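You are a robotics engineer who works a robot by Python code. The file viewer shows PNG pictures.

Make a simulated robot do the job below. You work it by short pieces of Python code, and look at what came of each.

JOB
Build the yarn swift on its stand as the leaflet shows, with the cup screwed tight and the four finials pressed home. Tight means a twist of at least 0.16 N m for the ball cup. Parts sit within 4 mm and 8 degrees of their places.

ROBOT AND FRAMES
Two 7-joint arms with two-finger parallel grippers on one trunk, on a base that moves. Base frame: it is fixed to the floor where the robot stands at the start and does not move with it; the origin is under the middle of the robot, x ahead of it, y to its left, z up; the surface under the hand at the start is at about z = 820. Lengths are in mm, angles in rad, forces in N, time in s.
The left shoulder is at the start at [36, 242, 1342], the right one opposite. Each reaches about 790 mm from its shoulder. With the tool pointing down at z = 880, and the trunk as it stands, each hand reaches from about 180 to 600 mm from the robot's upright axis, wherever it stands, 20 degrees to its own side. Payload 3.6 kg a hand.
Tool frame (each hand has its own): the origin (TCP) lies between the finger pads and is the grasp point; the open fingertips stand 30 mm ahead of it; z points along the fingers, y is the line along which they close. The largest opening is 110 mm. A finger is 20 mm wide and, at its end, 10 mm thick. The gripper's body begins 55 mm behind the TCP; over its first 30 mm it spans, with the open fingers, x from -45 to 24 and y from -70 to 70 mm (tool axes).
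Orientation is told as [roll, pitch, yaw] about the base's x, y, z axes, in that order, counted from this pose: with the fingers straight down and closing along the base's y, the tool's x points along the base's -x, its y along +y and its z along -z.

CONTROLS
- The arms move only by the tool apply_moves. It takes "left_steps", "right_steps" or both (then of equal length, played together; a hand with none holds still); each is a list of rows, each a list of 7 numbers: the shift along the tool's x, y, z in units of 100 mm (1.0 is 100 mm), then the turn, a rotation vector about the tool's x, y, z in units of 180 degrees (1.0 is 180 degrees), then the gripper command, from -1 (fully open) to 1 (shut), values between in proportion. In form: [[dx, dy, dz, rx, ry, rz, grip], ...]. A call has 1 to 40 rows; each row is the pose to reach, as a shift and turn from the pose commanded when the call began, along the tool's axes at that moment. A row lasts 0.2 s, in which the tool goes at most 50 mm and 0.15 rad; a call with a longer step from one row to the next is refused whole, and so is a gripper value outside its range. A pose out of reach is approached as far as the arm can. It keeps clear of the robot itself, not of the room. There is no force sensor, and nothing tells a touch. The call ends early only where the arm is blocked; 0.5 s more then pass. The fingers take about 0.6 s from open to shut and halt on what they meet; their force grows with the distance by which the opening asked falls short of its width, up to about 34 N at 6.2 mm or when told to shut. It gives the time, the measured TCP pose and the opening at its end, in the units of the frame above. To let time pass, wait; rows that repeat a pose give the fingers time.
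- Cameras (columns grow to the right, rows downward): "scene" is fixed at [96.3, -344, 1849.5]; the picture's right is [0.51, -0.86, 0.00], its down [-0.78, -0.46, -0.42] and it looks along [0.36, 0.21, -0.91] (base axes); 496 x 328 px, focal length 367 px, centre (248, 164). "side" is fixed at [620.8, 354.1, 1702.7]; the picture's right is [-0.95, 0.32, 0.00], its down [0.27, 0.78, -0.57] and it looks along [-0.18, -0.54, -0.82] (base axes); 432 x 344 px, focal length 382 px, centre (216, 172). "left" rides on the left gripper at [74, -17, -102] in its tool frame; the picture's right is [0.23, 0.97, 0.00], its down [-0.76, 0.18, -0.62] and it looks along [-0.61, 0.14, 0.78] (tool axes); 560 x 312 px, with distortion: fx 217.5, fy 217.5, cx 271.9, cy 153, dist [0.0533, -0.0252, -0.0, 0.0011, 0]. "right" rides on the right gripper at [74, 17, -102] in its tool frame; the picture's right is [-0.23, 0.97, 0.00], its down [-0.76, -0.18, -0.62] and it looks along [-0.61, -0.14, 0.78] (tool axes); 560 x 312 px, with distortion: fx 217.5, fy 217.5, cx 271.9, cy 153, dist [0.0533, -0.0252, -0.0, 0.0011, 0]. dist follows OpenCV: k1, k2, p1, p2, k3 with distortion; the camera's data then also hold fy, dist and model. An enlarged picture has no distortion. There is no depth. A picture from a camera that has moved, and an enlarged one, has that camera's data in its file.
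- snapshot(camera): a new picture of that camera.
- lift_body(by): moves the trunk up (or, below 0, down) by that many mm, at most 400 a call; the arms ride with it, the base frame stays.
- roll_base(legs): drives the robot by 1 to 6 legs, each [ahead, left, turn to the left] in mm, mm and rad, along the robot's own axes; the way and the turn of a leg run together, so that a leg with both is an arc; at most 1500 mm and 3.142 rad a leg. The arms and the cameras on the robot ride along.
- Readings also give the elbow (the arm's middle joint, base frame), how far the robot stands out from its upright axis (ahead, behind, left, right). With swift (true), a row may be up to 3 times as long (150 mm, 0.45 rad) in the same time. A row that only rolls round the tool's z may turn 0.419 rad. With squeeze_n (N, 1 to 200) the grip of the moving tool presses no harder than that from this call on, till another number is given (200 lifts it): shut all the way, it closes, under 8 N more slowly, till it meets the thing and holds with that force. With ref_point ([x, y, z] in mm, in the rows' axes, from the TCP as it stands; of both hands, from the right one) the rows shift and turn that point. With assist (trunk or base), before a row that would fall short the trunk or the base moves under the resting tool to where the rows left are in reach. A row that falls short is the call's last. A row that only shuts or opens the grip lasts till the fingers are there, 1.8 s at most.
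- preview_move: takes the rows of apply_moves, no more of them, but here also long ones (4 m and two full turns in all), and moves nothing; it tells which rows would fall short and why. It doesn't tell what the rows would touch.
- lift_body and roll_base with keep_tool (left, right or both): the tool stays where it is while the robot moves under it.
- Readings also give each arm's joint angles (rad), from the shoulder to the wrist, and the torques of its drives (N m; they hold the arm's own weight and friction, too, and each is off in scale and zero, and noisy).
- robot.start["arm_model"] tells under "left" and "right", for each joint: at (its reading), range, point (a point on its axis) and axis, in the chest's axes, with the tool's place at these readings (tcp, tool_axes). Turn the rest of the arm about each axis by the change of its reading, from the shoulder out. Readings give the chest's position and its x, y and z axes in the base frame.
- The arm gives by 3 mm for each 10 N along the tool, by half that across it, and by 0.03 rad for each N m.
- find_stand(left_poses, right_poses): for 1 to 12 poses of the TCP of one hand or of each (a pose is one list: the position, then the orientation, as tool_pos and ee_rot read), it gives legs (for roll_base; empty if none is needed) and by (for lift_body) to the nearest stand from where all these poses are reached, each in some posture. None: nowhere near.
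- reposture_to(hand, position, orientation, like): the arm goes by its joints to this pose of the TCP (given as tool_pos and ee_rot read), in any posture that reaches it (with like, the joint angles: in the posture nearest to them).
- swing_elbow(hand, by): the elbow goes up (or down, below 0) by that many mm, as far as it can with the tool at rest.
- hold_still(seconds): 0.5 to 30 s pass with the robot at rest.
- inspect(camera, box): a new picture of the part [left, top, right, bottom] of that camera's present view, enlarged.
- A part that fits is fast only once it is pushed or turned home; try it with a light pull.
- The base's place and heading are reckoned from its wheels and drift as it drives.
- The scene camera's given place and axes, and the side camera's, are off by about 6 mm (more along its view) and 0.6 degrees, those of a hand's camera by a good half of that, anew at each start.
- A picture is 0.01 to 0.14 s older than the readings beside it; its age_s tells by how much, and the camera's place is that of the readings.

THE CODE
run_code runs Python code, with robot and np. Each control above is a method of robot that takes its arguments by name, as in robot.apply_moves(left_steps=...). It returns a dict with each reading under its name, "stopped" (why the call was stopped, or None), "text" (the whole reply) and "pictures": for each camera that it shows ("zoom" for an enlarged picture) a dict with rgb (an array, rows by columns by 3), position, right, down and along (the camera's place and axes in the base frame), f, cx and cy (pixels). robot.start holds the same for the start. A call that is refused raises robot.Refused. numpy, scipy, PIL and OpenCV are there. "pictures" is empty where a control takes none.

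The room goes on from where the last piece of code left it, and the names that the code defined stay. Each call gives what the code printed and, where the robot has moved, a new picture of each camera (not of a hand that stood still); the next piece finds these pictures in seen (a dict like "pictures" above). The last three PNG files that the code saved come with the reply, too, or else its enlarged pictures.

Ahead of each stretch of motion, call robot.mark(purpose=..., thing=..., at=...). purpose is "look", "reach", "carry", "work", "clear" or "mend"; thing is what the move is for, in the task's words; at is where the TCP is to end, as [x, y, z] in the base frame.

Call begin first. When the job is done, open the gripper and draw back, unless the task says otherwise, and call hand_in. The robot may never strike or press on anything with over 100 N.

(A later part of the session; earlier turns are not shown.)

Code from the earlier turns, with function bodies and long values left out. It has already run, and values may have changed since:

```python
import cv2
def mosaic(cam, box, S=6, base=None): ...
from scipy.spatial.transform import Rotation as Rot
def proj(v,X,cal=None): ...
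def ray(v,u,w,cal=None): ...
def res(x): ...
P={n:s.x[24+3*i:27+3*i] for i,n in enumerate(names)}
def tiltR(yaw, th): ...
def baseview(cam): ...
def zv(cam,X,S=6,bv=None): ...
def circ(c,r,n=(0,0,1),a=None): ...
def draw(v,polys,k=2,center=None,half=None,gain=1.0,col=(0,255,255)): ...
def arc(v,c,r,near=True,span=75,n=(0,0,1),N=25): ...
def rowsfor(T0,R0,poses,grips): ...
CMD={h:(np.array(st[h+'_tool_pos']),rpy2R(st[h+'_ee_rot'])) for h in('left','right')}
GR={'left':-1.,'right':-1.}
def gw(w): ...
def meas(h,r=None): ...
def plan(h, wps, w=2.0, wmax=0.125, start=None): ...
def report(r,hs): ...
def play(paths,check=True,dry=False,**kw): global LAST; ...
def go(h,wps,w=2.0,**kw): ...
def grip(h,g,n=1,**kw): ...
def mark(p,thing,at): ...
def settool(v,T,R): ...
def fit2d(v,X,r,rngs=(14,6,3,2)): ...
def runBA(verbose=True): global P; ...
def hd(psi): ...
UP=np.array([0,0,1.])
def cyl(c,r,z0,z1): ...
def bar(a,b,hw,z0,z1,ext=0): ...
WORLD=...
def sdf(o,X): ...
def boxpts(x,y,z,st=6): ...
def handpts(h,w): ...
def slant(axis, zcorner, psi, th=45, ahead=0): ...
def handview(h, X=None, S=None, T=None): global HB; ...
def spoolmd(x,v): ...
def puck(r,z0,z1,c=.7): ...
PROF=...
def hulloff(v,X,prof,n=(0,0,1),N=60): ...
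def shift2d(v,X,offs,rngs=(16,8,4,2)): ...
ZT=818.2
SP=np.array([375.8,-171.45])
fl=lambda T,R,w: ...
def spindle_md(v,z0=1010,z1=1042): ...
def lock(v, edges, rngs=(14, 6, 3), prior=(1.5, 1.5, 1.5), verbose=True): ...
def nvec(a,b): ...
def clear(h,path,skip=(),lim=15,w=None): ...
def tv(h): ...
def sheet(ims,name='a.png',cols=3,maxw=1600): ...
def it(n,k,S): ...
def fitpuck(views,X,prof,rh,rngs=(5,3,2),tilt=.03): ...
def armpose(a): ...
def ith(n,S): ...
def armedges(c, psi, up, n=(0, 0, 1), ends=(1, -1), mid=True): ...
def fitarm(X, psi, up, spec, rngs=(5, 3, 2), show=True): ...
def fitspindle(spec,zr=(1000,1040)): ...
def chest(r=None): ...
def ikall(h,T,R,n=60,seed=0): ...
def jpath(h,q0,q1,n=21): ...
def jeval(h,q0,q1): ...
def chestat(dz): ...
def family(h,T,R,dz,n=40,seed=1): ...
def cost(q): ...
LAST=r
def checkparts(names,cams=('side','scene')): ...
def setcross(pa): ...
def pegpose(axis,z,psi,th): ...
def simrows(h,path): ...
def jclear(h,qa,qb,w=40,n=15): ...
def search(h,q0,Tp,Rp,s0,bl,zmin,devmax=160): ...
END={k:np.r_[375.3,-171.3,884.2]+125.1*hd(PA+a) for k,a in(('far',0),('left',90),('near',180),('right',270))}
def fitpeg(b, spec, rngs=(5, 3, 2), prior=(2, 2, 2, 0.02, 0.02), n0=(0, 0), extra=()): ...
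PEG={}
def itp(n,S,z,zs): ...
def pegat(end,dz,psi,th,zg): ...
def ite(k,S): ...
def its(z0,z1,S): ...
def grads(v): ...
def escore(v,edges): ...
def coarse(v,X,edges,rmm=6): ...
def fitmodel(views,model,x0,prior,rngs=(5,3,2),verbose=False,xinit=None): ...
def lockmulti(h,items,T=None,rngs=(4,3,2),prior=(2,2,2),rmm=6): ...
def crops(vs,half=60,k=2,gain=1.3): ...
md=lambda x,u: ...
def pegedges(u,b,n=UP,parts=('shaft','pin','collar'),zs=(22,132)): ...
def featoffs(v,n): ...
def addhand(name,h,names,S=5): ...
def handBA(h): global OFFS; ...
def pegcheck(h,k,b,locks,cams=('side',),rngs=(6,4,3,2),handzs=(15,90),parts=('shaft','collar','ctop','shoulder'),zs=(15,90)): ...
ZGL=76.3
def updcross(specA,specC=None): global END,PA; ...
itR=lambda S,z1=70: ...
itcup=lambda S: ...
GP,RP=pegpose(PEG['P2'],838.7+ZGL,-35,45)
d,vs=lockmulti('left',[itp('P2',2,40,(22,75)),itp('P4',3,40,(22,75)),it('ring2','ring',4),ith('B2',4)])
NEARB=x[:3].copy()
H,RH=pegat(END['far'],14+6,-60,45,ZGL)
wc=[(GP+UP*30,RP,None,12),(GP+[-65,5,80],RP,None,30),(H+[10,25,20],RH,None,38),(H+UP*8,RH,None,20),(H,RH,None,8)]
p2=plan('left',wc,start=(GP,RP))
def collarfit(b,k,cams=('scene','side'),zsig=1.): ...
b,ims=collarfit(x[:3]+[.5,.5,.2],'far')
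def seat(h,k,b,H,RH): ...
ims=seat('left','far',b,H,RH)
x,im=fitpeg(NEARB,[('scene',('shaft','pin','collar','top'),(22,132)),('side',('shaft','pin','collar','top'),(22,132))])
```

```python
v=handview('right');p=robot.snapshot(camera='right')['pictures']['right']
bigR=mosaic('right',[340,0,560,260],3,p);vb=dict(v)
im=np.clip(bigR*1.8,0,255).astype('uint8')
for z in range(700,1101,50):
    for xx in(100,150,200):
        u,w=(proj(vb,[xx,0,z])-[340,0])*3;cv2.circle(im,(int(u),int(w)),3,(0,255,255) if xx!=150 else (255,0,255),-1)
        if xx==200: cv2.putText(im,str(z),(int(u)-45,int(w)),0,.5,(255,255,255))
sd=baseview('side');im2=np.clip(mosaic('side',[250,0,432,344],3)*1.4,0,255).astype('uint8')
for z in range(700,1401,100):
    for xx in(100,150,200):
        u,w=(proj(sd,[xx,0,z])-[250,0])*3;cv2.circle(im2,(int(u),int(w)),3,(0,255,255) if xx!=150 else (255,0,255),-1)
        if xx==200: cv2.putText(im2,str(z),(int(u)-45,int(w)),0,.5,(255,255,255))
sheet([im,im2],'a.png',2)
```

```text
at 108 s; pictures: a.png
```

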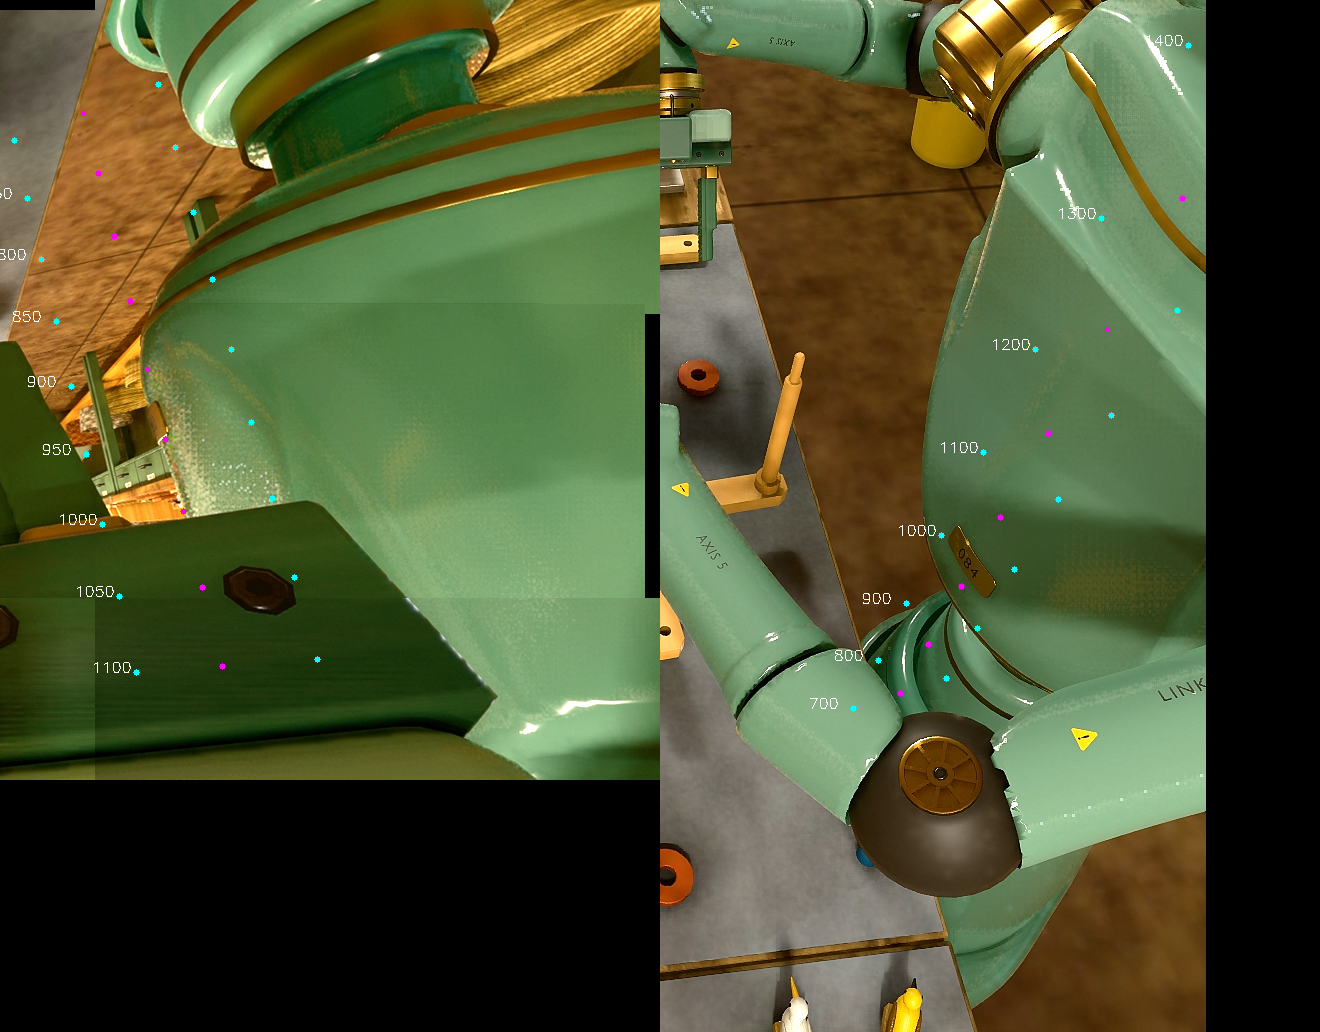

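```python
WORLD['pegF']=cyl(END['far'],7,884,1053)
T0,R0_=CMD['left']
wl=[(T0-hd(-60)*45+UP*20,R0_,None,18),(np.array([555,-70,985.]),tiltR(-45,45),None,30)]
GR['left']=gw(36);clear('left',plan('left',wl),lim=25);GR['left']=1
mark('clear','peg',wl[-1][0]);grip('left',gw(36));go('left',wl)
before={h:meas(h) for h in CMD}
mark('reach','peg',wl[-1][0])
r=robot.roll_base(legs=[[0,0,-0.35]],keep_tool='both');LAST=r;report(r,['left','right']);print(r['robot x, y, heading'],r['chest axes'])
```

```text
left 9 rows; near: {('finger', 'pegF'): (9.6, 1), ('body', 'pegF'): (16.7, 0)} ik True q [ 1.44  0.27 -1.58  1.58  1.1  -1.    1.  ] elbow [ 361.  296. 1146.]
left t 108.4 TCP [ 493.9 -182.1  971.8] -cmd [-0.8 -1.8  1.8] rot err [0.0017 0.0018 0.0025] w 35.9 elbow [363.5, 214.6, 1137.0] q [1.422, 0.007, -1.614, 1.436, 1.157, -0.923, 0.824] tau [14.32, -2.69, 7.12, 1.84, -0.54, 0.66, 0.05] chest [42.6, -1.3, 1222.8]
left t 110.7 TCP [554.  -71.8 986.9] -cmd [-1.  -1.8  1.9] rot err [-0.0022  0.0028  0.0039] w 35.9 elbow [362.5, 293.1, 1148.1] q [1.445, 0.264, -1.576, 1.578, 1.107, -1.005, 1.014] tau [15.01, -1.56, 7.26, 1.72, -0.71, 0.59, 0.05] chest [41.5, -1.7, 1224.2]
left t 114.0 TCP [554.8 -74.  985.7] -cmd [-0.2 -4.   0.7] rot err [-0.0015  0.0035 -0.0081] w 35.9 elbow [427.8, 307.9, 1148.2] q [1.393, 0.77, -1.536, 1.972, 0.988, -1.145, 1.302] tau [13.7, 0.78, 7.26, 2.02, -0.67, 0.41, 0.04] chest [41.4, -14.0, 1222.3]
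right t 114.0 TCP [ 252.9 -396.8  976.6] -cmd [-1.2  0.1 -1.2] rot err [-0.0002  0.0031 -0.0023] w 58.2 elbow [-60.0, -510.2, 1051.9] q [0.272, 0.981, -0.098, 1.981, 2.363, -1.929, -0.515] tau [8.09, 9.32, 5.63, 2.66, 0.71, 0.43, 0.01] chest [41.4, -14.0, 1222.3]
[-0.7, -1.3, -0.35] [[0.9323, -0.3419, -0.1179], [0.3443, 0.9389, 0.0001], [0.1107, -0.0407, 0.993]]
at 114 s; pictures: scene, left, side
```

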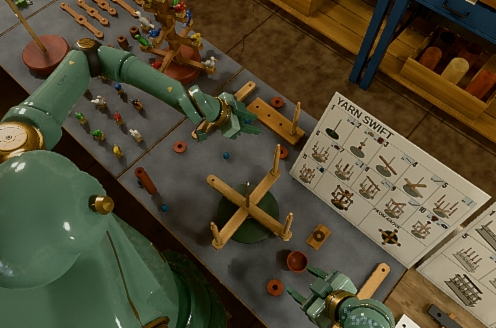

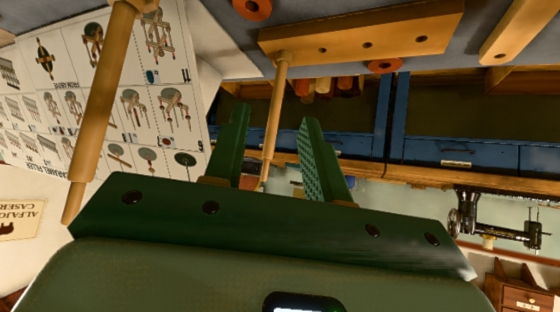

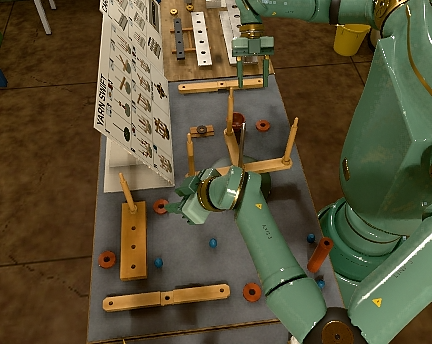

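```python
FOOT={'near':NEARB.copy(),'right':END['right'].copy(),'far':END['far']+UP*.5};LEAN={}
def updpeg(k,cams=('scene','side'),zs=(30,132),parts=('shaft','pin','collar','top')):
    x,ims=fitpeg(FOOT[k],[(c,parts,zs) for c in cams],(7,4,3,2),(2,2,.5,.02,.02));FOOT[k]=x[:3].copy();LEAN[k]=x[3:].copy()
    WORLD['peg'+k[0].upper()]=cyl(x[:3],7,884,1053);return ims
ims=[]
for k in FOOT: ims+=updpeg(k)
def itk(k,S,zs=(15,70),parts=('shaft','collar','ctop')): return (FOOT[k]+UP*np.mean(zs),S,lambda v:pegedges(v,FOOT[k],np.r_[LEAN[k],1],parts,zs))
def lock4(h,items,rmm=9):
    T,R=meas(h);d,vs=lockmulti(h,items,T=(T,R),rmm=rmm,prior=(4,4,2));T=vs[0]['T']
    md=lambda x,u:[(e-T-x[:3])@Rot.from_euler('z',x[3]).as_matrix()+T for e in u['edges']]
    x=fitmodel(vs,md,[0,0,0,0],[3,3,2,.01],(6,4,3,2));Rn=Rot.from_euler('z',x[3]).as_matrix()@R
    for v in vs: settool(v,T+x[:3],Rn)
    print(h,'vs reading',(T+x[:3]-meas(h)[0]).round(2),'yaw',x[3].round(4));return T+x[:3],Rn,vs
TL,RL,vl=lock4('left',[itp('P4',3,40,(22,75)),it('ring2','ring',5),ith('B2',4),itk('far',2,(20,130),('shaft','pin'))])
TR,RR,vr=lock4('right',[itcup(3),it('washer','washer',4),itk('right',4,(15,35)),its(940,1040,4)])
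sheet(crops(vl+vr,110,1.3)+[i[10:296,80:366] for i in ims],'a.png',5)
```

```text
peg foot [ 251.22 -154.64  885.12] lean [0.0016 0.0019]
peg foot [ 359.39 -294.99  884.78] lean [ 0.0014 -0.0005]
peg foot [ 499.21 -187.82  885.09] lean [0.0013 0.0025]
  tool shift [-0.04  3.12 -0.11] raw [[-1.3, -2.1, 0.5], [-0.2, -3.2, 0.8], [0.4, -2.5, 0.1], [-0.7, -0.1, -0.5]]
left vs reading [ 0.07  3.44 -0.28] yaw -0.0021
  tool shift [ 0.88 -3.    1.31] raw [[-1.9, 1.7, 0.2], [-1.3, 2.2, 0.1], [-2.2, 1.5, -0.3], [-2.6, 1.1, -6.1]]
right vs reading [ 0.55 -2.23  1.19] yaw -0.0046
at 114 s; pictures: a.png
```

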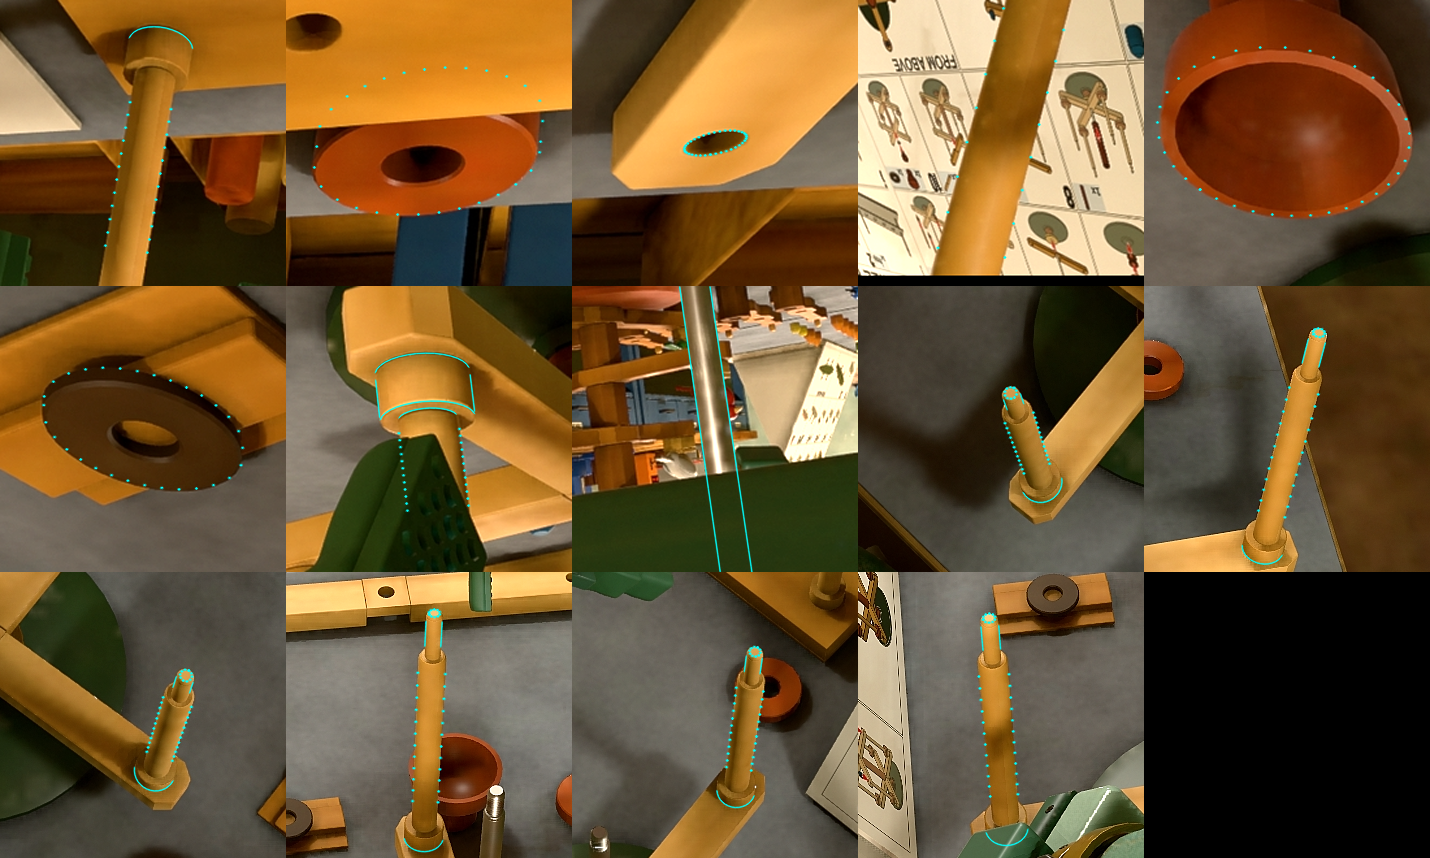

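```python
CMD['left']=(TL,RL);CMD['right']=(TR,RR)
ims0=[]
u=zv('scene',END['left']);X0=np.r_[SP,884.3]+125.1*hd(-7.5+90);Xl=fit2d(u,X0,4.7,(6,3,2));C_,d_=ray(u,*proj(u,Xl));END['left']=C_+d_*(884.3-C_[2])/d_[2];print(END['left'])
GP,RP=pegpose(PEG['P4'],838.7+ZGL,-45,45)
wl=[(GP-hd(-45)*45+UP*15,RP,None,28),(GP,RP,None,12)]
H,RH=pegat(END['left'],14+6.5,-85,45,ZGL)
wc=[(GP+UP*30,RP,None,12),(GP+[-55,60,85],RP,None,30),(np.array([480,-30,1012.]),tiltR(-70,45),None,40),(H+[15,5,15],RH,None,30),(H+UP*8,RH,None,20),(H,RH,None,8)]
p1=plan('left',wl,1.5);p2=plan('left',wc,start=(GP,RP));clear('left',p1,lim=30);clear('left',p2,lim=30,w=14,skip=['P4']);play({'left':p1+p2},dry=True)
mark('reach','peg',GP);go('left',wl,1.5)
grip('left',1,1,squeeze_n=200)
assert 10<LAST['left_grip_width']<16
del WORLD['P4']
mark('carry','peg',H);go('left',wc)
b,ims=collarfit(END['left']+UP*20.5,'left')
ims.append(draw(handview('left',END['left']+UP*8,4,T=tv('left')),[],1.3,gain=1.2))
sheet(ims,'a.png',3)
```

```text
[391.02780817 -46.72752908 884.3       ]
left 10 rows; near: {('finger', 'P4'): (10.5, 7), ('body', 'P4'): (12.8, 9)} ik True q [ 1.37  0.37 -1.57  1.21  1.05 -0.79  0.91] elbow [ 441.  188. 1125.]
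left 16 rows; near: {} ik True q [ 1.4   1.03 -1.65  2.38  1.18 -0.82  0.6 ] elbow [ 397.  381. 1165.]
26 rows: every row is in reach
left t 116.4 TCP [ 660.3 -160.9  924. ] -cmd [-0.2 -1.9  0.5] rot err [-0.0001 -0.005   0.0009] w 35.9 elbow [440.3, 189.7, 1123.9] q [1.367, 0.372, -1.559, 1.211, 1.044, -0.801, 0.908] tau [16.94, -0.62, 6.82, 2.04, -0.66, 0.48, 0.11] chest [40.5, -14.6, 1220.0]
left t 116.9 TCP [ 660.7 -161.3  923.5] -cmd [ 0.2 -2.3  0. ] rot err [ 0.0012 -0.0048  0.0026] w 12.6 elbow [441.5, 184.9, 1122.0] q [1.367, 0.368, -1.559, 1.206, 1.045, -0.799, 0.906] tau [16.73, -0.09, 6.59, 1.97, -0.6, 0.59, 0.1] chest [40.4, -14.5, 1220.0]
left t 120.6 TCP [389.5 -41.9 989.5] -cmd [-0.8 -3.6 -0.1] rot err [0.     0.0043 0.0043] w 12.6 elbow [396.2, 381.2, 1159.4] q [1.381, 1.019, -1.616, 2.381, 1.189, -0.845, 0.606] tau [8.88, 0.63, 5.99, 2.31, -0.56, 0.77, 0.08] chest [40.2, -14.4, 1220.4]
foot - hole [ 0.8  -0.23 21.67]
at 121 s; pictures: scene, left, side, a.png
```

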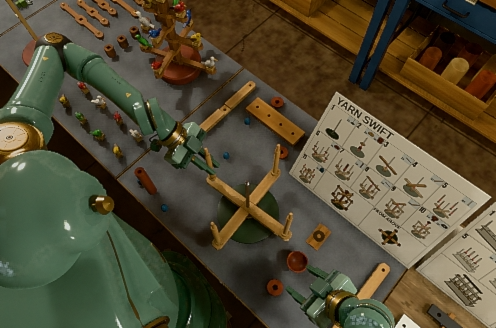

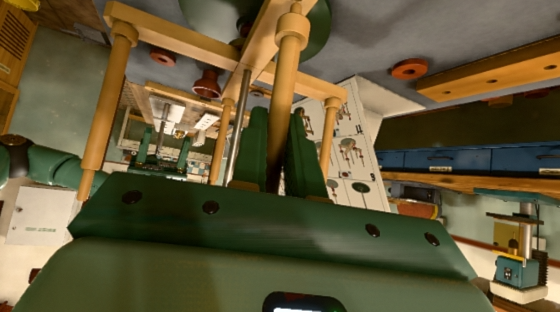

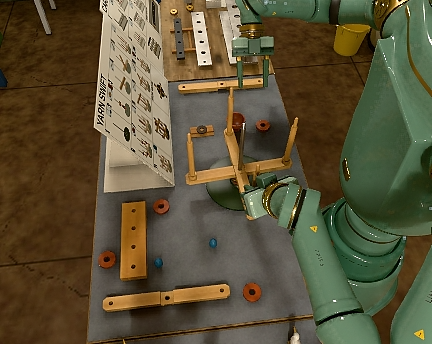

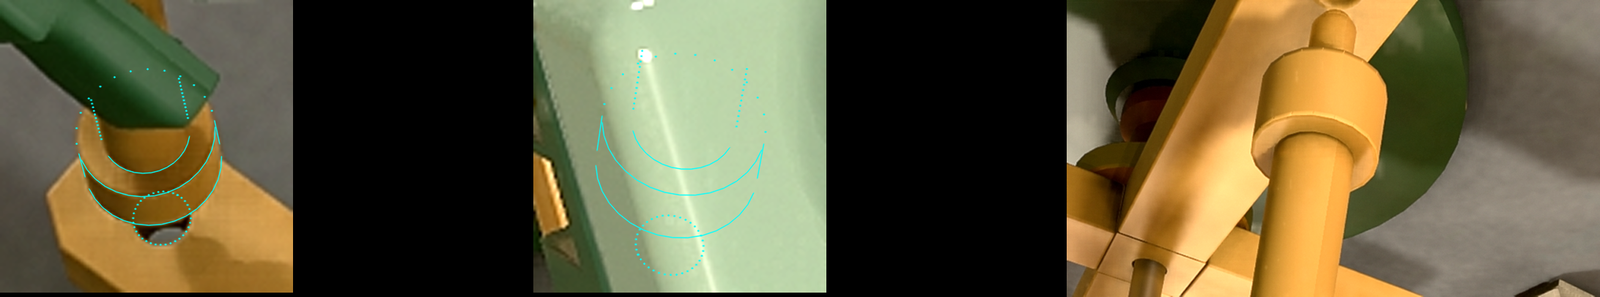

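```python
TL,RL,vl=lock4('left',[itk('near',2,(15,110)),itk('far',4,(15,70)),itk('right',5,(15,70)),its(900,990,3)])
print(TL-CMD['left'][0])
def collarfit2(h,Tt,b,k,cams):
    v=handview(h,b+UP*10,3.5,T=Tt);v['rk']=2;vs=[zv(c,b+UP*10) for c in cams]+[v]
    md=lambda x,u:pegedges(u,x,UP,('collar','ctop','shaft'),(14,24))
    x=fitmodel(vs,md,b,[2,2,2],(6,4,3,2,1.5));print('foot - hole',(x-END[k]).round(2))
    return x,[draw(u,md(x,u)+[circ(END[k],4.7)],4 if u['cam']!=h else 1.5,x+UP*6,50 if u['cam']!=h else 133,1.3) for u in vs]
b,ims=collarfit2('left',(TL,RL),b,'left',['scene'])
sheet(ims+crops(vl,100,2),'a.png',3)
```

```text
tool shift [2.49 2.92 0.66] raw [[-0.9, 0.2, 0.9], [-2.9, -1.5, -0.2], [-2.6, 0.0, -0.1], [-2.9, -0.6, 1.8]]
left vs reading [2.66 2.95 0.68] yaw -0.0008
[ 1.86727311 -0.67707736  0.59448972]
foot - hole [ 1.460e+00 -1.000e-02  2.159e+01]
at 121 s; pictures: a.png
```

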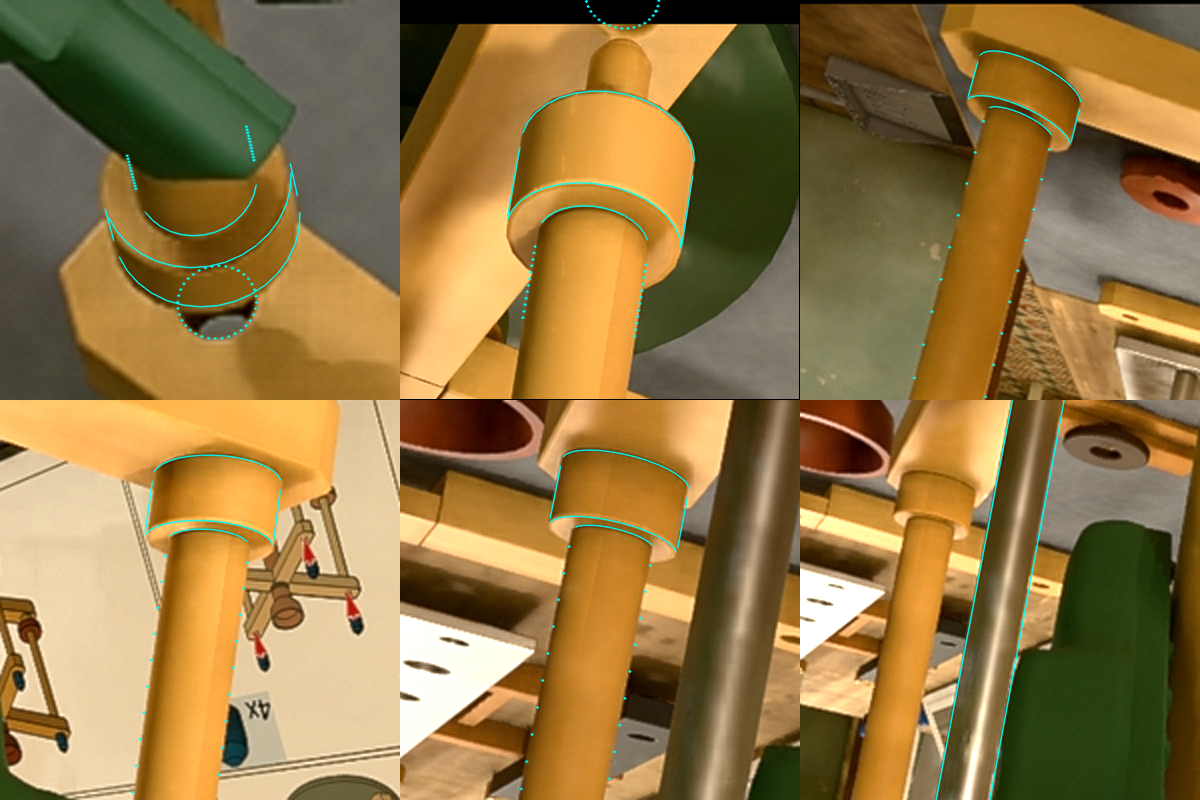

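```python
dl=np.array([-1.25,0,0]);E=H+dl-UP*(b[2]-884.9)
mark('work','peg',E);go('left',[(H+dl-UP*3,RH,None,4),(H+dl-UP*11,RH,None,3),(E,RH,None,5)],1.0)
v=handview('left',END['left']+UP*10,3.5,T=tv('left'));u=zv('scene',END['left'])
for k in('right',): updpeg(k)
sheet([draw(v,[],1.3,gain=1.3),draw(u,pegedges(u,END['left']+UP*.7,UP,('collar','ctop')),4,END['left']+UP*6,50,1.3)],'a.png',2)
WORLD['pegL']=cyl(END['left'],7,884,1053)
for psi in(-65,-75,-85):
    G,RG=slant(P['ring1'],ZT+1.3,psi);print(psi,end=' ');clear('left',[(G+[0,0,z],RG,gw(58)) for z in(80,40,0)],lim=30)
for psi in(-70,-80,-90):
    G,RG=slant(FOOT['far'],898.5,psi);print(psi,end=' ');clear('left',[(G+[0,0,z],RG,gw(58)) for z in(160,80,0)],lim=30)
```

```text
left t 122.3 TCP [389.5 -41.3 969.7] -cmd [ 0.5 -3.   1.1] rot err [0.     0.0043 0.0043] w 12.6 elbow [396.3, 376.3, 1151.5] q [1.346, 1.009, -1.658, 2.353, 1.1, -0.798, 0.607] tau [9.04, 1.04, 5.79, 2.85, -0.42, 0.67, 0.07] chest [41.2, -14.2, 1222.5]
peg foot [ 359.47 -295.18  885.26] lean [0.0024 0.0045]
-65 left 3 rows; near: {('finger', 'rack'): (0.1, 2), ('finger', 'ring1'): (7.6, 2), ('finger', 'leaflet'): (29.6, 2), ('finger', 'table'): (1.3, 2), ('body', 'lowA'): (27.9, 2), ('cam', 'F2'): (11.0, 2), ('cam', 'table'): (29.1, 2), ('bracket', 'F2'): (24.0, 2)} ik True q [ 1.24  0.45 -1.64  1.3   1.14 -0.51  0.43] elbow [ 428.  219. 1092.]
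-75 left 3 rows; near: {('finger', 'rack'): (-1.4, 2), ('finger', 'ring1'): (7.8, 2), ('finger', 'table'): (1.3, 2), ('cam', 'F2'): (20.9, 2), ('cam', 'table'): (29.1, 2)} ik True q [ 1.27  0.44 -1.67  1.2   1.65 -0.48 -0.18] elbow [ 431.  214. 1098.]
-85 left 3 rows; near: {('finger', 'rack'): (-1.6, 2), ('finger', 'ring1'): (7.9, 2), ('finger', 'table'): (1.3, 2), ('cam', 'table'): (29.1, 2)} ik True q [ 1.26  0.41 -1.61  1.06  2.07 -0.62 -0.68] elbow [ 430.  204. 1094.]
-70 left 3 rows; near: {('finger', 'pegF'): (22.0, 2), ('cam', 'pegL'): (9.5, 2), ('bracket', 'pegL'): (22.5, 2), ('finger', 'lowA'): (14.0, 2), ('body', 'pegF'): (18.8, 2), ('wrist', 'pegL'): (-16.0, 2), ('forearm', 'pegL'): (1.1, 2)} ik True q [ 1.3   0.52 -1.59  1.76  1.   -0.85  0.84] elbow [ 435.  236. 1113.]
-80 left 3 rows; near: {('finger', 'pegF'): (22.0, 2), ('finger', 'lowA'): (14.0, 2), ('body', 'pegF'): (18.8, 2), ('wrist', 'pegL'): (8.2, 2), ('forearm', 'pegL'): (26.0, 2)} ik True q [ 1.36  0.53 -1.64  1.69  1.24 -0.7   0.45] elbow [ 440.  238. 1126.]
-90 left 3 rows; near: {('finger', 'pegF'): (22.0, 2), ('finger', 'lowA'): (14.0, 2), ('body', 'pegF'): (18.8, 2)} ik True q [ 1.41  0.52 -1.69  1.59  1.61 -0.63 -0.02] elbow [ 444.  234. 1139.]
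at 122 s; pictures: scene, left, side, a.png
```

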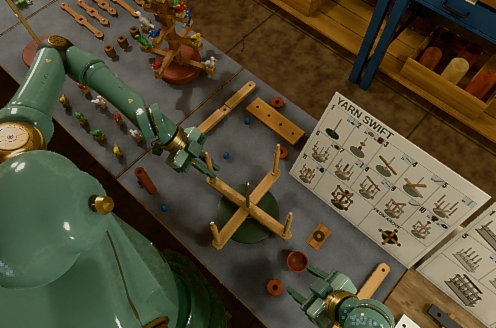

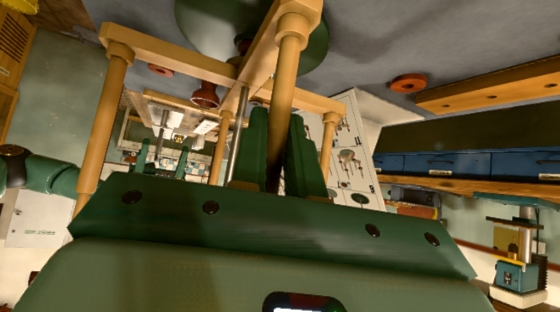

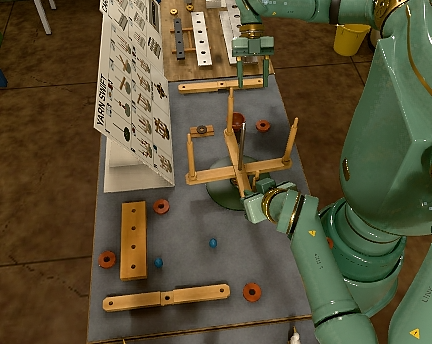

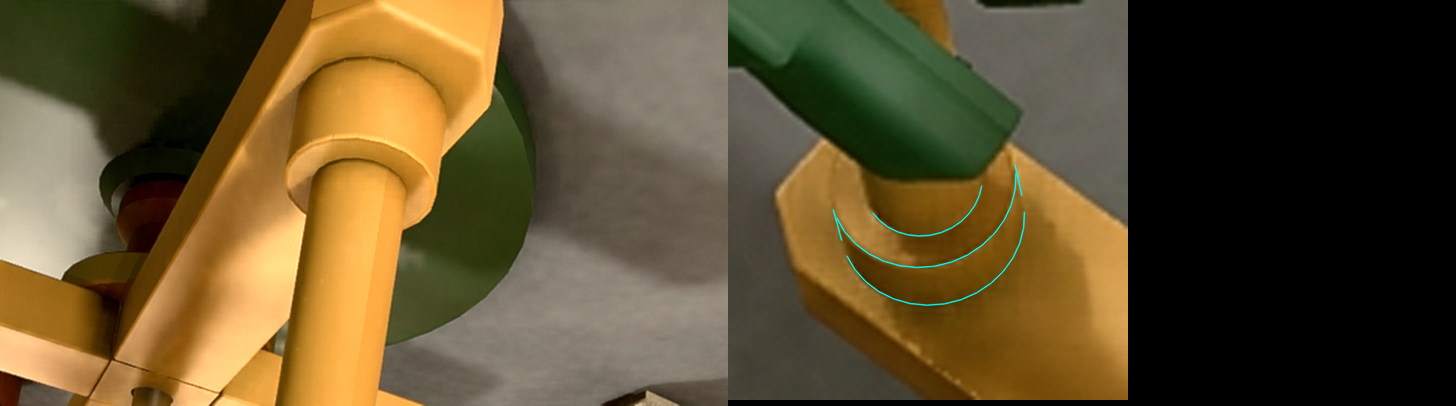

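```python
for psi in(-45,-52,-58):
    G,RG=slant(P['ring1'],ZT+1.3,psi);print(psi,end=' ');clear('left',[(G+[0,0,z],RG,gw(53)) for z in(80,40,0)],lim=30)
G,RG=slant(P['ring1'],ZT+1.3,-55)
T0,R0_=CMD['left']
wl=[(T0-hd(-85)*50+UP*15,R0_,None,18),(np.array([480,20,985.]),tiltR(-75,45),gw(53),35),(G+[-15,35,80],RG,None,38),(G+[0,0,42],RG,None,25),(G+[0,0,22],RG,None,14)]
GR['left']=gw(36);p1=plan('left',wl);GR['left']=1;clear('left',p1+[(G,RG,gw(53))],lim=30)
H,RH=slant(FOOT['far'],1053.4+7+1.3,-92)
wc=[(G+UP*35,RG,None,18),(G+[-15,25,150],tiltR(-72,45),None,40),(H+[45,20,18],RH,None,40),(H+UP*12,RH,None,22),(H,RH,None,9)]
p2=plan('left',wc+[(H-UP*163,RH,None,25)],start=(G,RG));clear('left',p2,lim=30,w=42,skip=['ring1']);play({'left':p1+[(G,RG,0)]+p2},dry=True)
```

```text
-45 left 3 rows; near: {('body', 'pegF'): (17.4, 0), ('wrist', 'pegL'): (28.0, 1), ('finger', 'leaflet'): (25.9, 1), ('finger', 'lowA'): (23.2, 2), ('body', 'lowA'): (6.0, 2), ('finger', 'rack'): (8.0, 2), ('finger', 'ring1'): (5.0, 2), ('finger', 'table'): (1.3, 2), ('cam', 'table'): (29.1, 2)} ik True q [ 1.14  0.41 -1.53  1.4   0.68 -0.86  1.18] elbow [ 416.  209. 1067.]
-52 left 3 rows; near: {('body', 'pegF'): (22.9, 0), ('finger', 'rack'): (5.5, 2), ('finger', 'leaflet'): (27.3, 1), ('finger', 'lowA'): (28.5, 2), ('finger', 'ring1'): (5.0, 2), ('finger', 'table'): (1.3, 2), ('body', 'lowA'): (13.9, 2), ('cam', 'F2'): (19.9, 2), ('cam', 'table'): (29.1, 2)} ik True q [ 1.17  0.43 -1.56  1.38  0.78 -0.73  0.97] elbow [ 419.  216. 1074.]
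-58 left 3 rows; near: {('body', 'pegF'): (27.1, 2), ('finger', 'rack'): (3.7, 2), ('finger', 'leaflet'): (29.3, 1), ('finger', 'ring1'): (5.1, 2), ('finger', 'table'): (1.3, 2), ('body', 'lowA'): (20.5, 2), ('cam', 'F2'): (12.7, 2), ('cam', 'table'): (29.1, 2), ('bracket', 'F2'): (25.7, 2)} ik True q [ 1.2   0.45 -1.59  1.35  0.91 -0.62  0.75] elbow [ 423.  219. 1081.]
left 17 rows; near: {('finger', 'pegL'): (9.8, 1), ('body', 'pegL'): (17.8, 0), ('body', 'pegF'): (24.8, 14), ('finger', 'rack'): (4.6, 16), ('finger', 'ring1'): (5.1, 16), ('finger', 'leaflet'): (27.8, 14), ('finger', 'table'): (1.3, 16), ('body', 'lowA'): (17.4, 16), ('cam', 'F2'): (15.7, 16), ('cam', 'table'): (29.1, 16), ('bracket', 'F2'): (28.7, 16)} ik True q [ 1.2   0.44 -1.59  1.36  0.83 -0.66  0.88] elbow [ 423.  217. 1081.]
left 20 rows; near: {('finger', 'rack'): (8.5, 0), ('finger', 'table'): (6.3, 0), ('body', 'lowA'): (20.1, 0), ('body', 'pegF'): (18.8, 19), ('cam', 'F2'): (19.9, 0), ('finger', 'pegF'): (14.0, 19), ('finger', 'lowA'): (14.2, 19)} ik True q [ 1.38  0.52 -1.64  1.57  1.67 -0.68 -0.11] elbow [ 442.  234. 1131.]
37 rows: every row is in reach
at 122 s; pictures: scene, side
```

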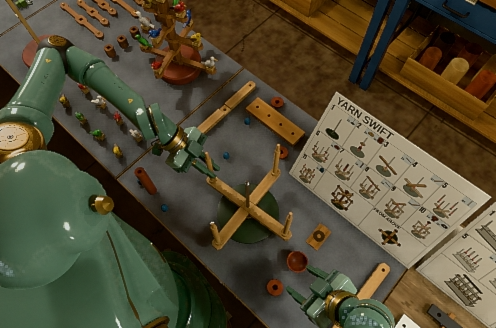

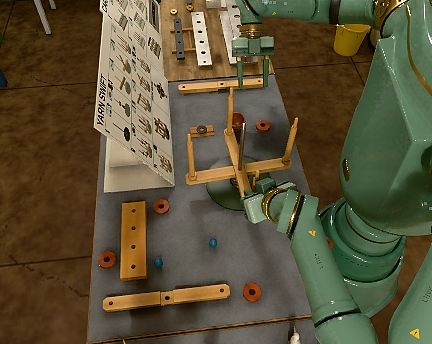

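```python
mark('clear','peg',wl[0][0]);grip('left',gw(36))
mark('reach','red ring',G);go('left',wl)
FOOT['left']=END['left']+UP*.7
ims=updpeg('left',('scene',))+updpeg('far')
d,vs=lockmulti('left',[it('ring1','ring',3),it('ring2','ring',4)])
u=zv('side',G);u2=zv('scene',G)
sheet([draw(w,w['edges'],1,gain=1.3) for w in vs]+[draw(w,fl(CMD['left'][0]+d,CMD['left'][1],53)+[circ(P['ring1'],21)],1,gain=1.3) for w in(u,u2)]+ims[:2],'a.png',3)
```

```text
left t 122.9 TCP [387.8 -41.6 969.2] -cmd [-1.2 -3.3  0.6] rot err [ 0.0036 -0.0018  0.0076] w 36.1 elbow [397.8, 376.9, 1154.4] q [1.346, 1.005, -1.656, 2.354, 1.096, -0.808, 0.616] tau [9.79, 0.71, 5.97, 3.12, -0.39, 0.67, 0.1] chest [41.2, -14.2, 1222.5]
left t 126.4 TCP [ 588.4 -152.5  868.9] -cmd [ 0.8 -1.9 -0.9] rot err [ 0.0036 -0.0009  0.0068] w 52.6 elbow [427.6, 220.7, 1090.3] q [1.225, 0.461, -1.569, 1.419, 0.878, -0.733, 0.894] tau [14.97, -0.43, 6.83, 2.86, -0.64, 0.55, 0.1] chest [40.0, -14.9, 1223.2]
peg foot [390.98 -47.04 884.92] lean [0.0023 0.0047]
peg foot [ 499.29 -187.6   884.93] lean [0.0014 0.002 ]
  tool shift [0.64 0.61 0.14] raw [[-0.7, -0.5, -0.3], [-0.1, -0.7, -0.2]]
at 126 s; pictures: scene, left, side, a.png
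```

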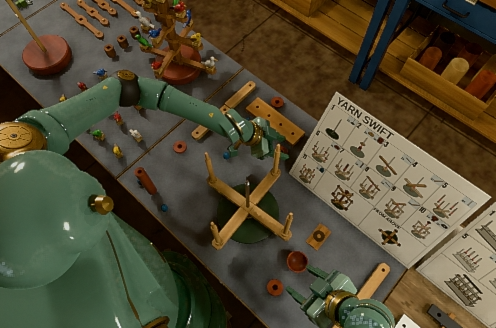

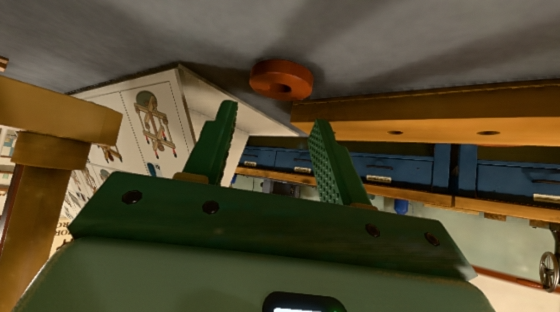

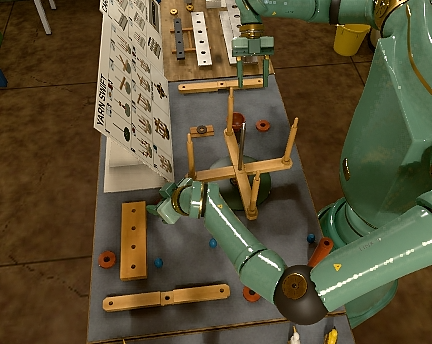

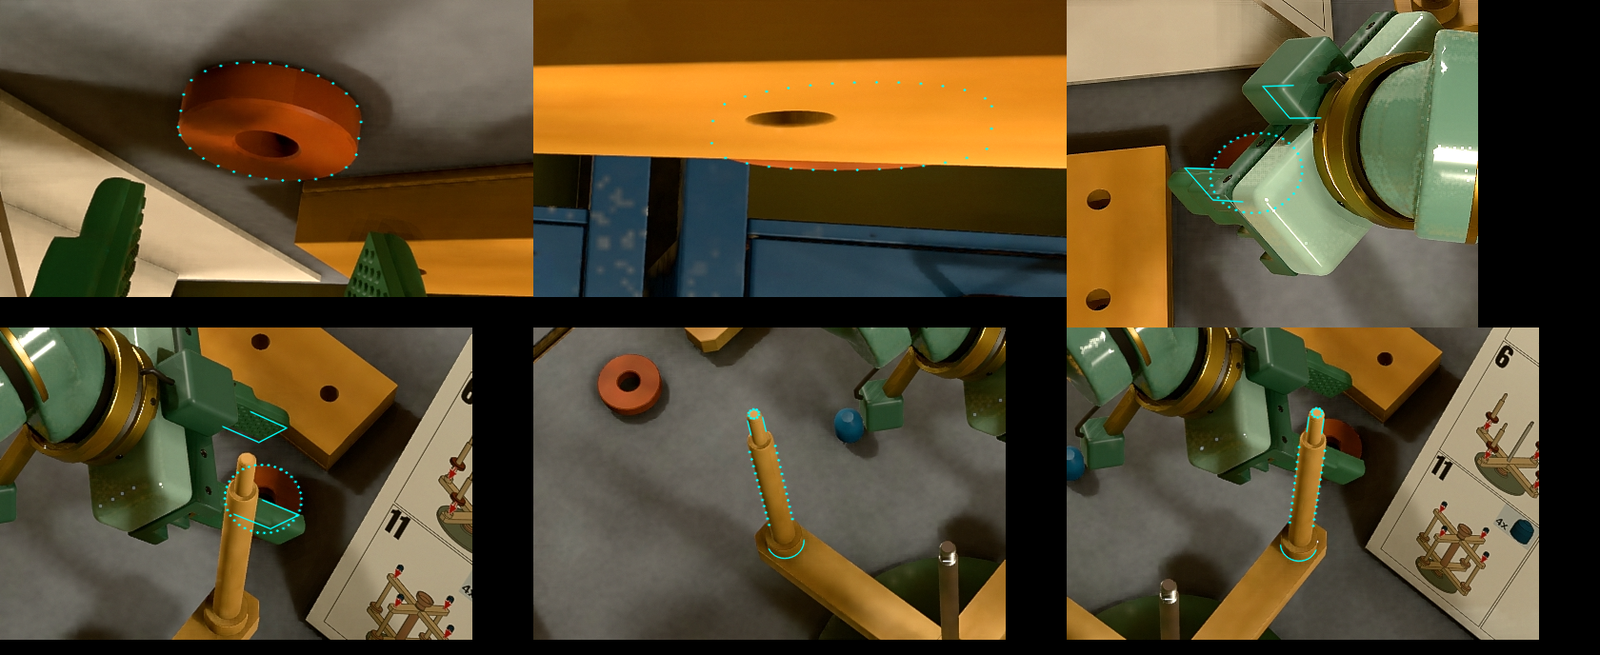

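```python
CMD['left']=(CMD['left'][0]+d,Rot.from_euler('z',.004).as_matrix()@CMD['left'][1])
def pickring(h,G,RG,n):
    go(h,[(G+[0,0,6],RG,None,10),(G,RG,None,5)],1.0)
    grip(h,1,1,squeeze_n=20)
    assert 38<LAST[h+'_grip_width']<43
    WORLD.pop(n)
def ringfit(h,k,X,cams=('scene','side'),hand=True):
    ax=FOOT[k]+np.r_[LEAN[k],1]*165;vs=[zv(c,X) for c in cams];ex=[]
    if hand:
        d,vl=lockmulti(h,[(FOOT[k]+UP*135,3,lambda v:pegedges(v,FOOT[k],np.r_[LEAN[k],1],('shaft','pin','shoulder'),(110,137)))],rmm=5,prior=(1,1,1))
        v=handview(h,X,2.5,T=(vl[0]['T'],vl[0]['Rt']));v['rk']=1.5;vs.append(v);ex=[draw(vl[0],vl[0]['edges'],1,gain=1.3)]
    x,md=fitpuck(vs,X,PROF['ring'],7.8,(6,4,3,2));print('ring - peg',(x[:2]-ax[:2]).round(2),'z',x[2].round(1),'tilt',x[3:].round(3))
    return x,np.r_[ax[:2]-x[:2],0],[draw(u,md(x,u),1 if u['cam']==h else 2.5,*(() if u['cam']==h else (x[:3],65)),gain=1.3) for u in vs]+ex
pickring('left',G,RG,'ring1')
H,RH=slant(FOOT['far']+np.r_[LEAN['far'],0]*165,1053.4+7+1.3,-92)
wc=[(G+UP*35,RG,None,18),(G+[-15,25,150],tiltR(-72,45),None,40),(H+[45,20,18],RH,None,40),(H+UP*12,RH,None,22),(H,RH,None,9)]
mark('carry','red ring',H);go('left',wc)
X=np.r_[FOOT['far'][:2],1060.4+9]
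x,dl,ims=ringfit('left','far',X);sheet(ims,'a.png',4)
```

```text
left t 127.4 TCP [ 585.6 -152.1  848.6] -cmd [-2.  -1.5  0.8] rot err [0.0028 0.0002 0.0053] w 52.6 elbow [420.8, 213.7, 1077.1] q [1.183, 0.435, -1.569, 1.361, 0.834, -0.686, 0.876] tau [14.94, -0.38, 5.91, 2.21, -0.46, 0.55, 0.06] chest [39.9, -14.8, 1223.2]
left t 128.6 TCP [ 585.8 -152.3  848.5] -cmd [-1.8 -1.7  0.7] rot err [0.0024 0.0008 0.0036] w 39.4 elbow [420.8, 213.7, 1077.1] q [1.185, 0.435, -1.571, 1.358, 0.84, -0.681, 0.871] tau [14.69, -0.45, 5.9, 2.23, -0.37, 0.61, 0.07] chest [39.8, -14.8, 1223.2]
left t 131.8 TCP [ 498.8 -175.7 1088.7] -cmd [-1.2 -2.6 -1.3] rot err [ 0.0044 -0.0009  0.0034] w 39.4 elbow [451.4, 242.0, 1219.6] q [1.686, 0.565, -1.545, 1.712, 1.923, -0.955, 0.11] tau [15.77, 0.19, 7.93, 0.66, -0.17, 0.73, 0.11] chest [40.8, -14.0, 1221.2]
  tool shift [1.41 0.58 0.13] raw [[-1.4, -0.3, 0.3]]
ring - peg [1.64 2.46] z 1070.1 tilt [0.012 0.007]
at 132 s; pictures: scene, left, side, a.png
```

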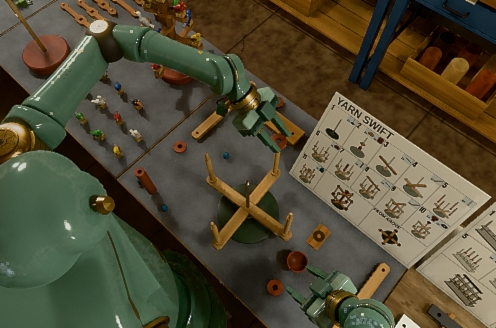

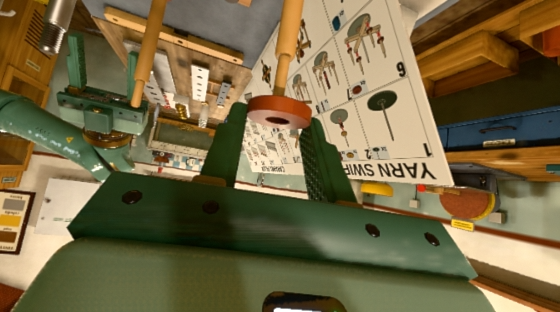

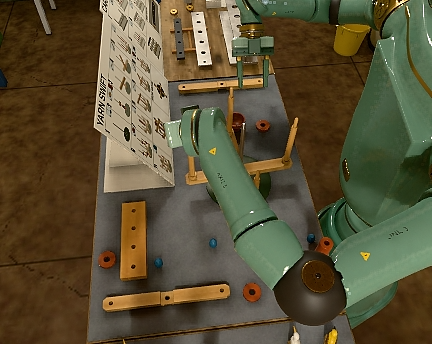

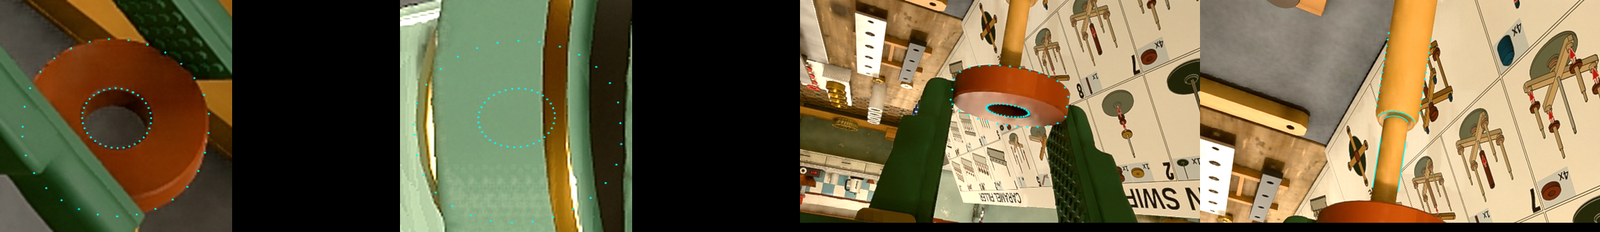

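```python
x,dl,ims=ringfit('left','far',x[:3],('scene',));sheet(ims[:2],'a.png',2)
```

```text
tool shift [1.41 0.59 0.14] raw [[-1.4, -0.3, 0.3]]
ring - peg [1.65 2.47] z 1070.1 tilt [0.007 0.005]
at 132 s; pictures: a.png
```

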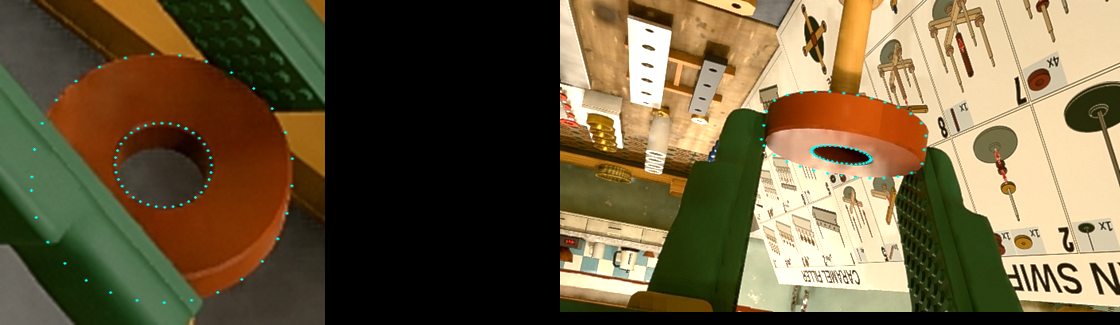

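```python
def slidering(h,k,x,dl,H,RH):
    H1=H+dl;dz=x[2]-(FOOT[k][2]+12.1+9+.8);E=H1-UP*dz-np.r_[LEAN[k],0]*150
    mark('carry','red ring',E)
    go(h,[(H1-UP*3,RH,None,4),(H1-UP*25,RH,None,10),(H1-UP*48,RH,None,7),(E+UP*12,RH,None,22),(E,RH,None,7)],1.2)
    X=FOOT[k]+UP*21.1;v=handview(h,X-UP*8,2.5,T=tv(h))
    return [draw(v,[],1,gain=1.3)]+[draw(u,[X+hulloff(u,X,PROF['ring'])],2.5,X,62,1.3) for u in(zv('scene',X),zv('side',X))]
ims=slidering('left','far',x,dl,H,RH);sheet(ims,'a.png',3)
G,RG=slant(P['ring2'],ZT+1.3,-25)
T0,R0_=CMD['left']
wl=[(T0-hd(-92)*50+UP*25,R0_,None,18),(np.array([590,-70,945.]),tiltR(-65,45),gw(56),35),(G+[-25,10,65],RG,None,38),(G+[0,0,40],RG,None,25),(G+[0,0,22],RG,None,14)]
GR['left']=gw(56);p1=plan('left',wl);GR['left']=1;clear('left',p1+[(G,RG,gw(56))],lim=30)
H,RH=slant(FOOT['left'],1053.4+7+1.3,-85)
wc=[(G+UP*40,RG,None,18),(G+[-90,25,120],tiltR(-40,45),None,40),(H+[70,15,18],tiltR(-80,45),None,42),(H+UP*12,RH,None,22),(H,RH,None,9)]
p2=plan('left',wc+[(H-UP*163,RH,None,25)],start=(G,RG));clear('left',p2,lim=30,w=42,skip=['ring2']);play({'left':p1+[(G,RG,0)]+p2},dry=True)
```

```text
left t 135.1 TCP [ 497.9 -178.9  926.4] -cmd [-0.3 -3.  -0.3] rot err [ 0.0044 -0.0009  0.0054] w 39.4 elbow [439.6, 231.7, 1123.7] q [1.361, 0.511, -1.611, 1.574, 1.649, -0.705, -0.082] tau [15.09, -0.48, 7.25, 2.31, -0.27, 0.77, 0.12] chest [40.2, -14.7, 1220.9]
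left 19 rows; near: {('finger', 'lowA'): (16.0, 0), ('finger', 'pegF'): (19.5, 0), ('body', 'pegF'): (20.2, 0), ('finger', 'ring2'): (6.0, 18), ('finger', 'rack'): (4.3, 18), ('finger', 'table'): (1.3, 18), ('cam', 'F1'): (16.3, 18), ('cam', 'table'): (29.1, 18), ('bracket', 'F1'): (29.3, 18)} ik True q [ 1.24  0.35 -1.5   0.84  0.89 -0.65  0.99] elbow [ 426.  187. 1088.]
left 25 rows; near: {('finger', 'rack'): (8.8, 0), ('finger', 'table'): (6.0, 0), ('cam', 'F1'): (20.3, 0), ('finger', 'pegL'): (14.0, 24), ('body', 'pegL'): (18.8, 24), ('finger', 'lowC'): (15.6, 24)} ik True q [ 1.12  1.01 -1.55  2.29  1.04 -0.77  0.48] elbow [ 378.  385. 1117.]
44 rows: every row is in reach
at 135 s; pictures: scene, left, side, a.png
```

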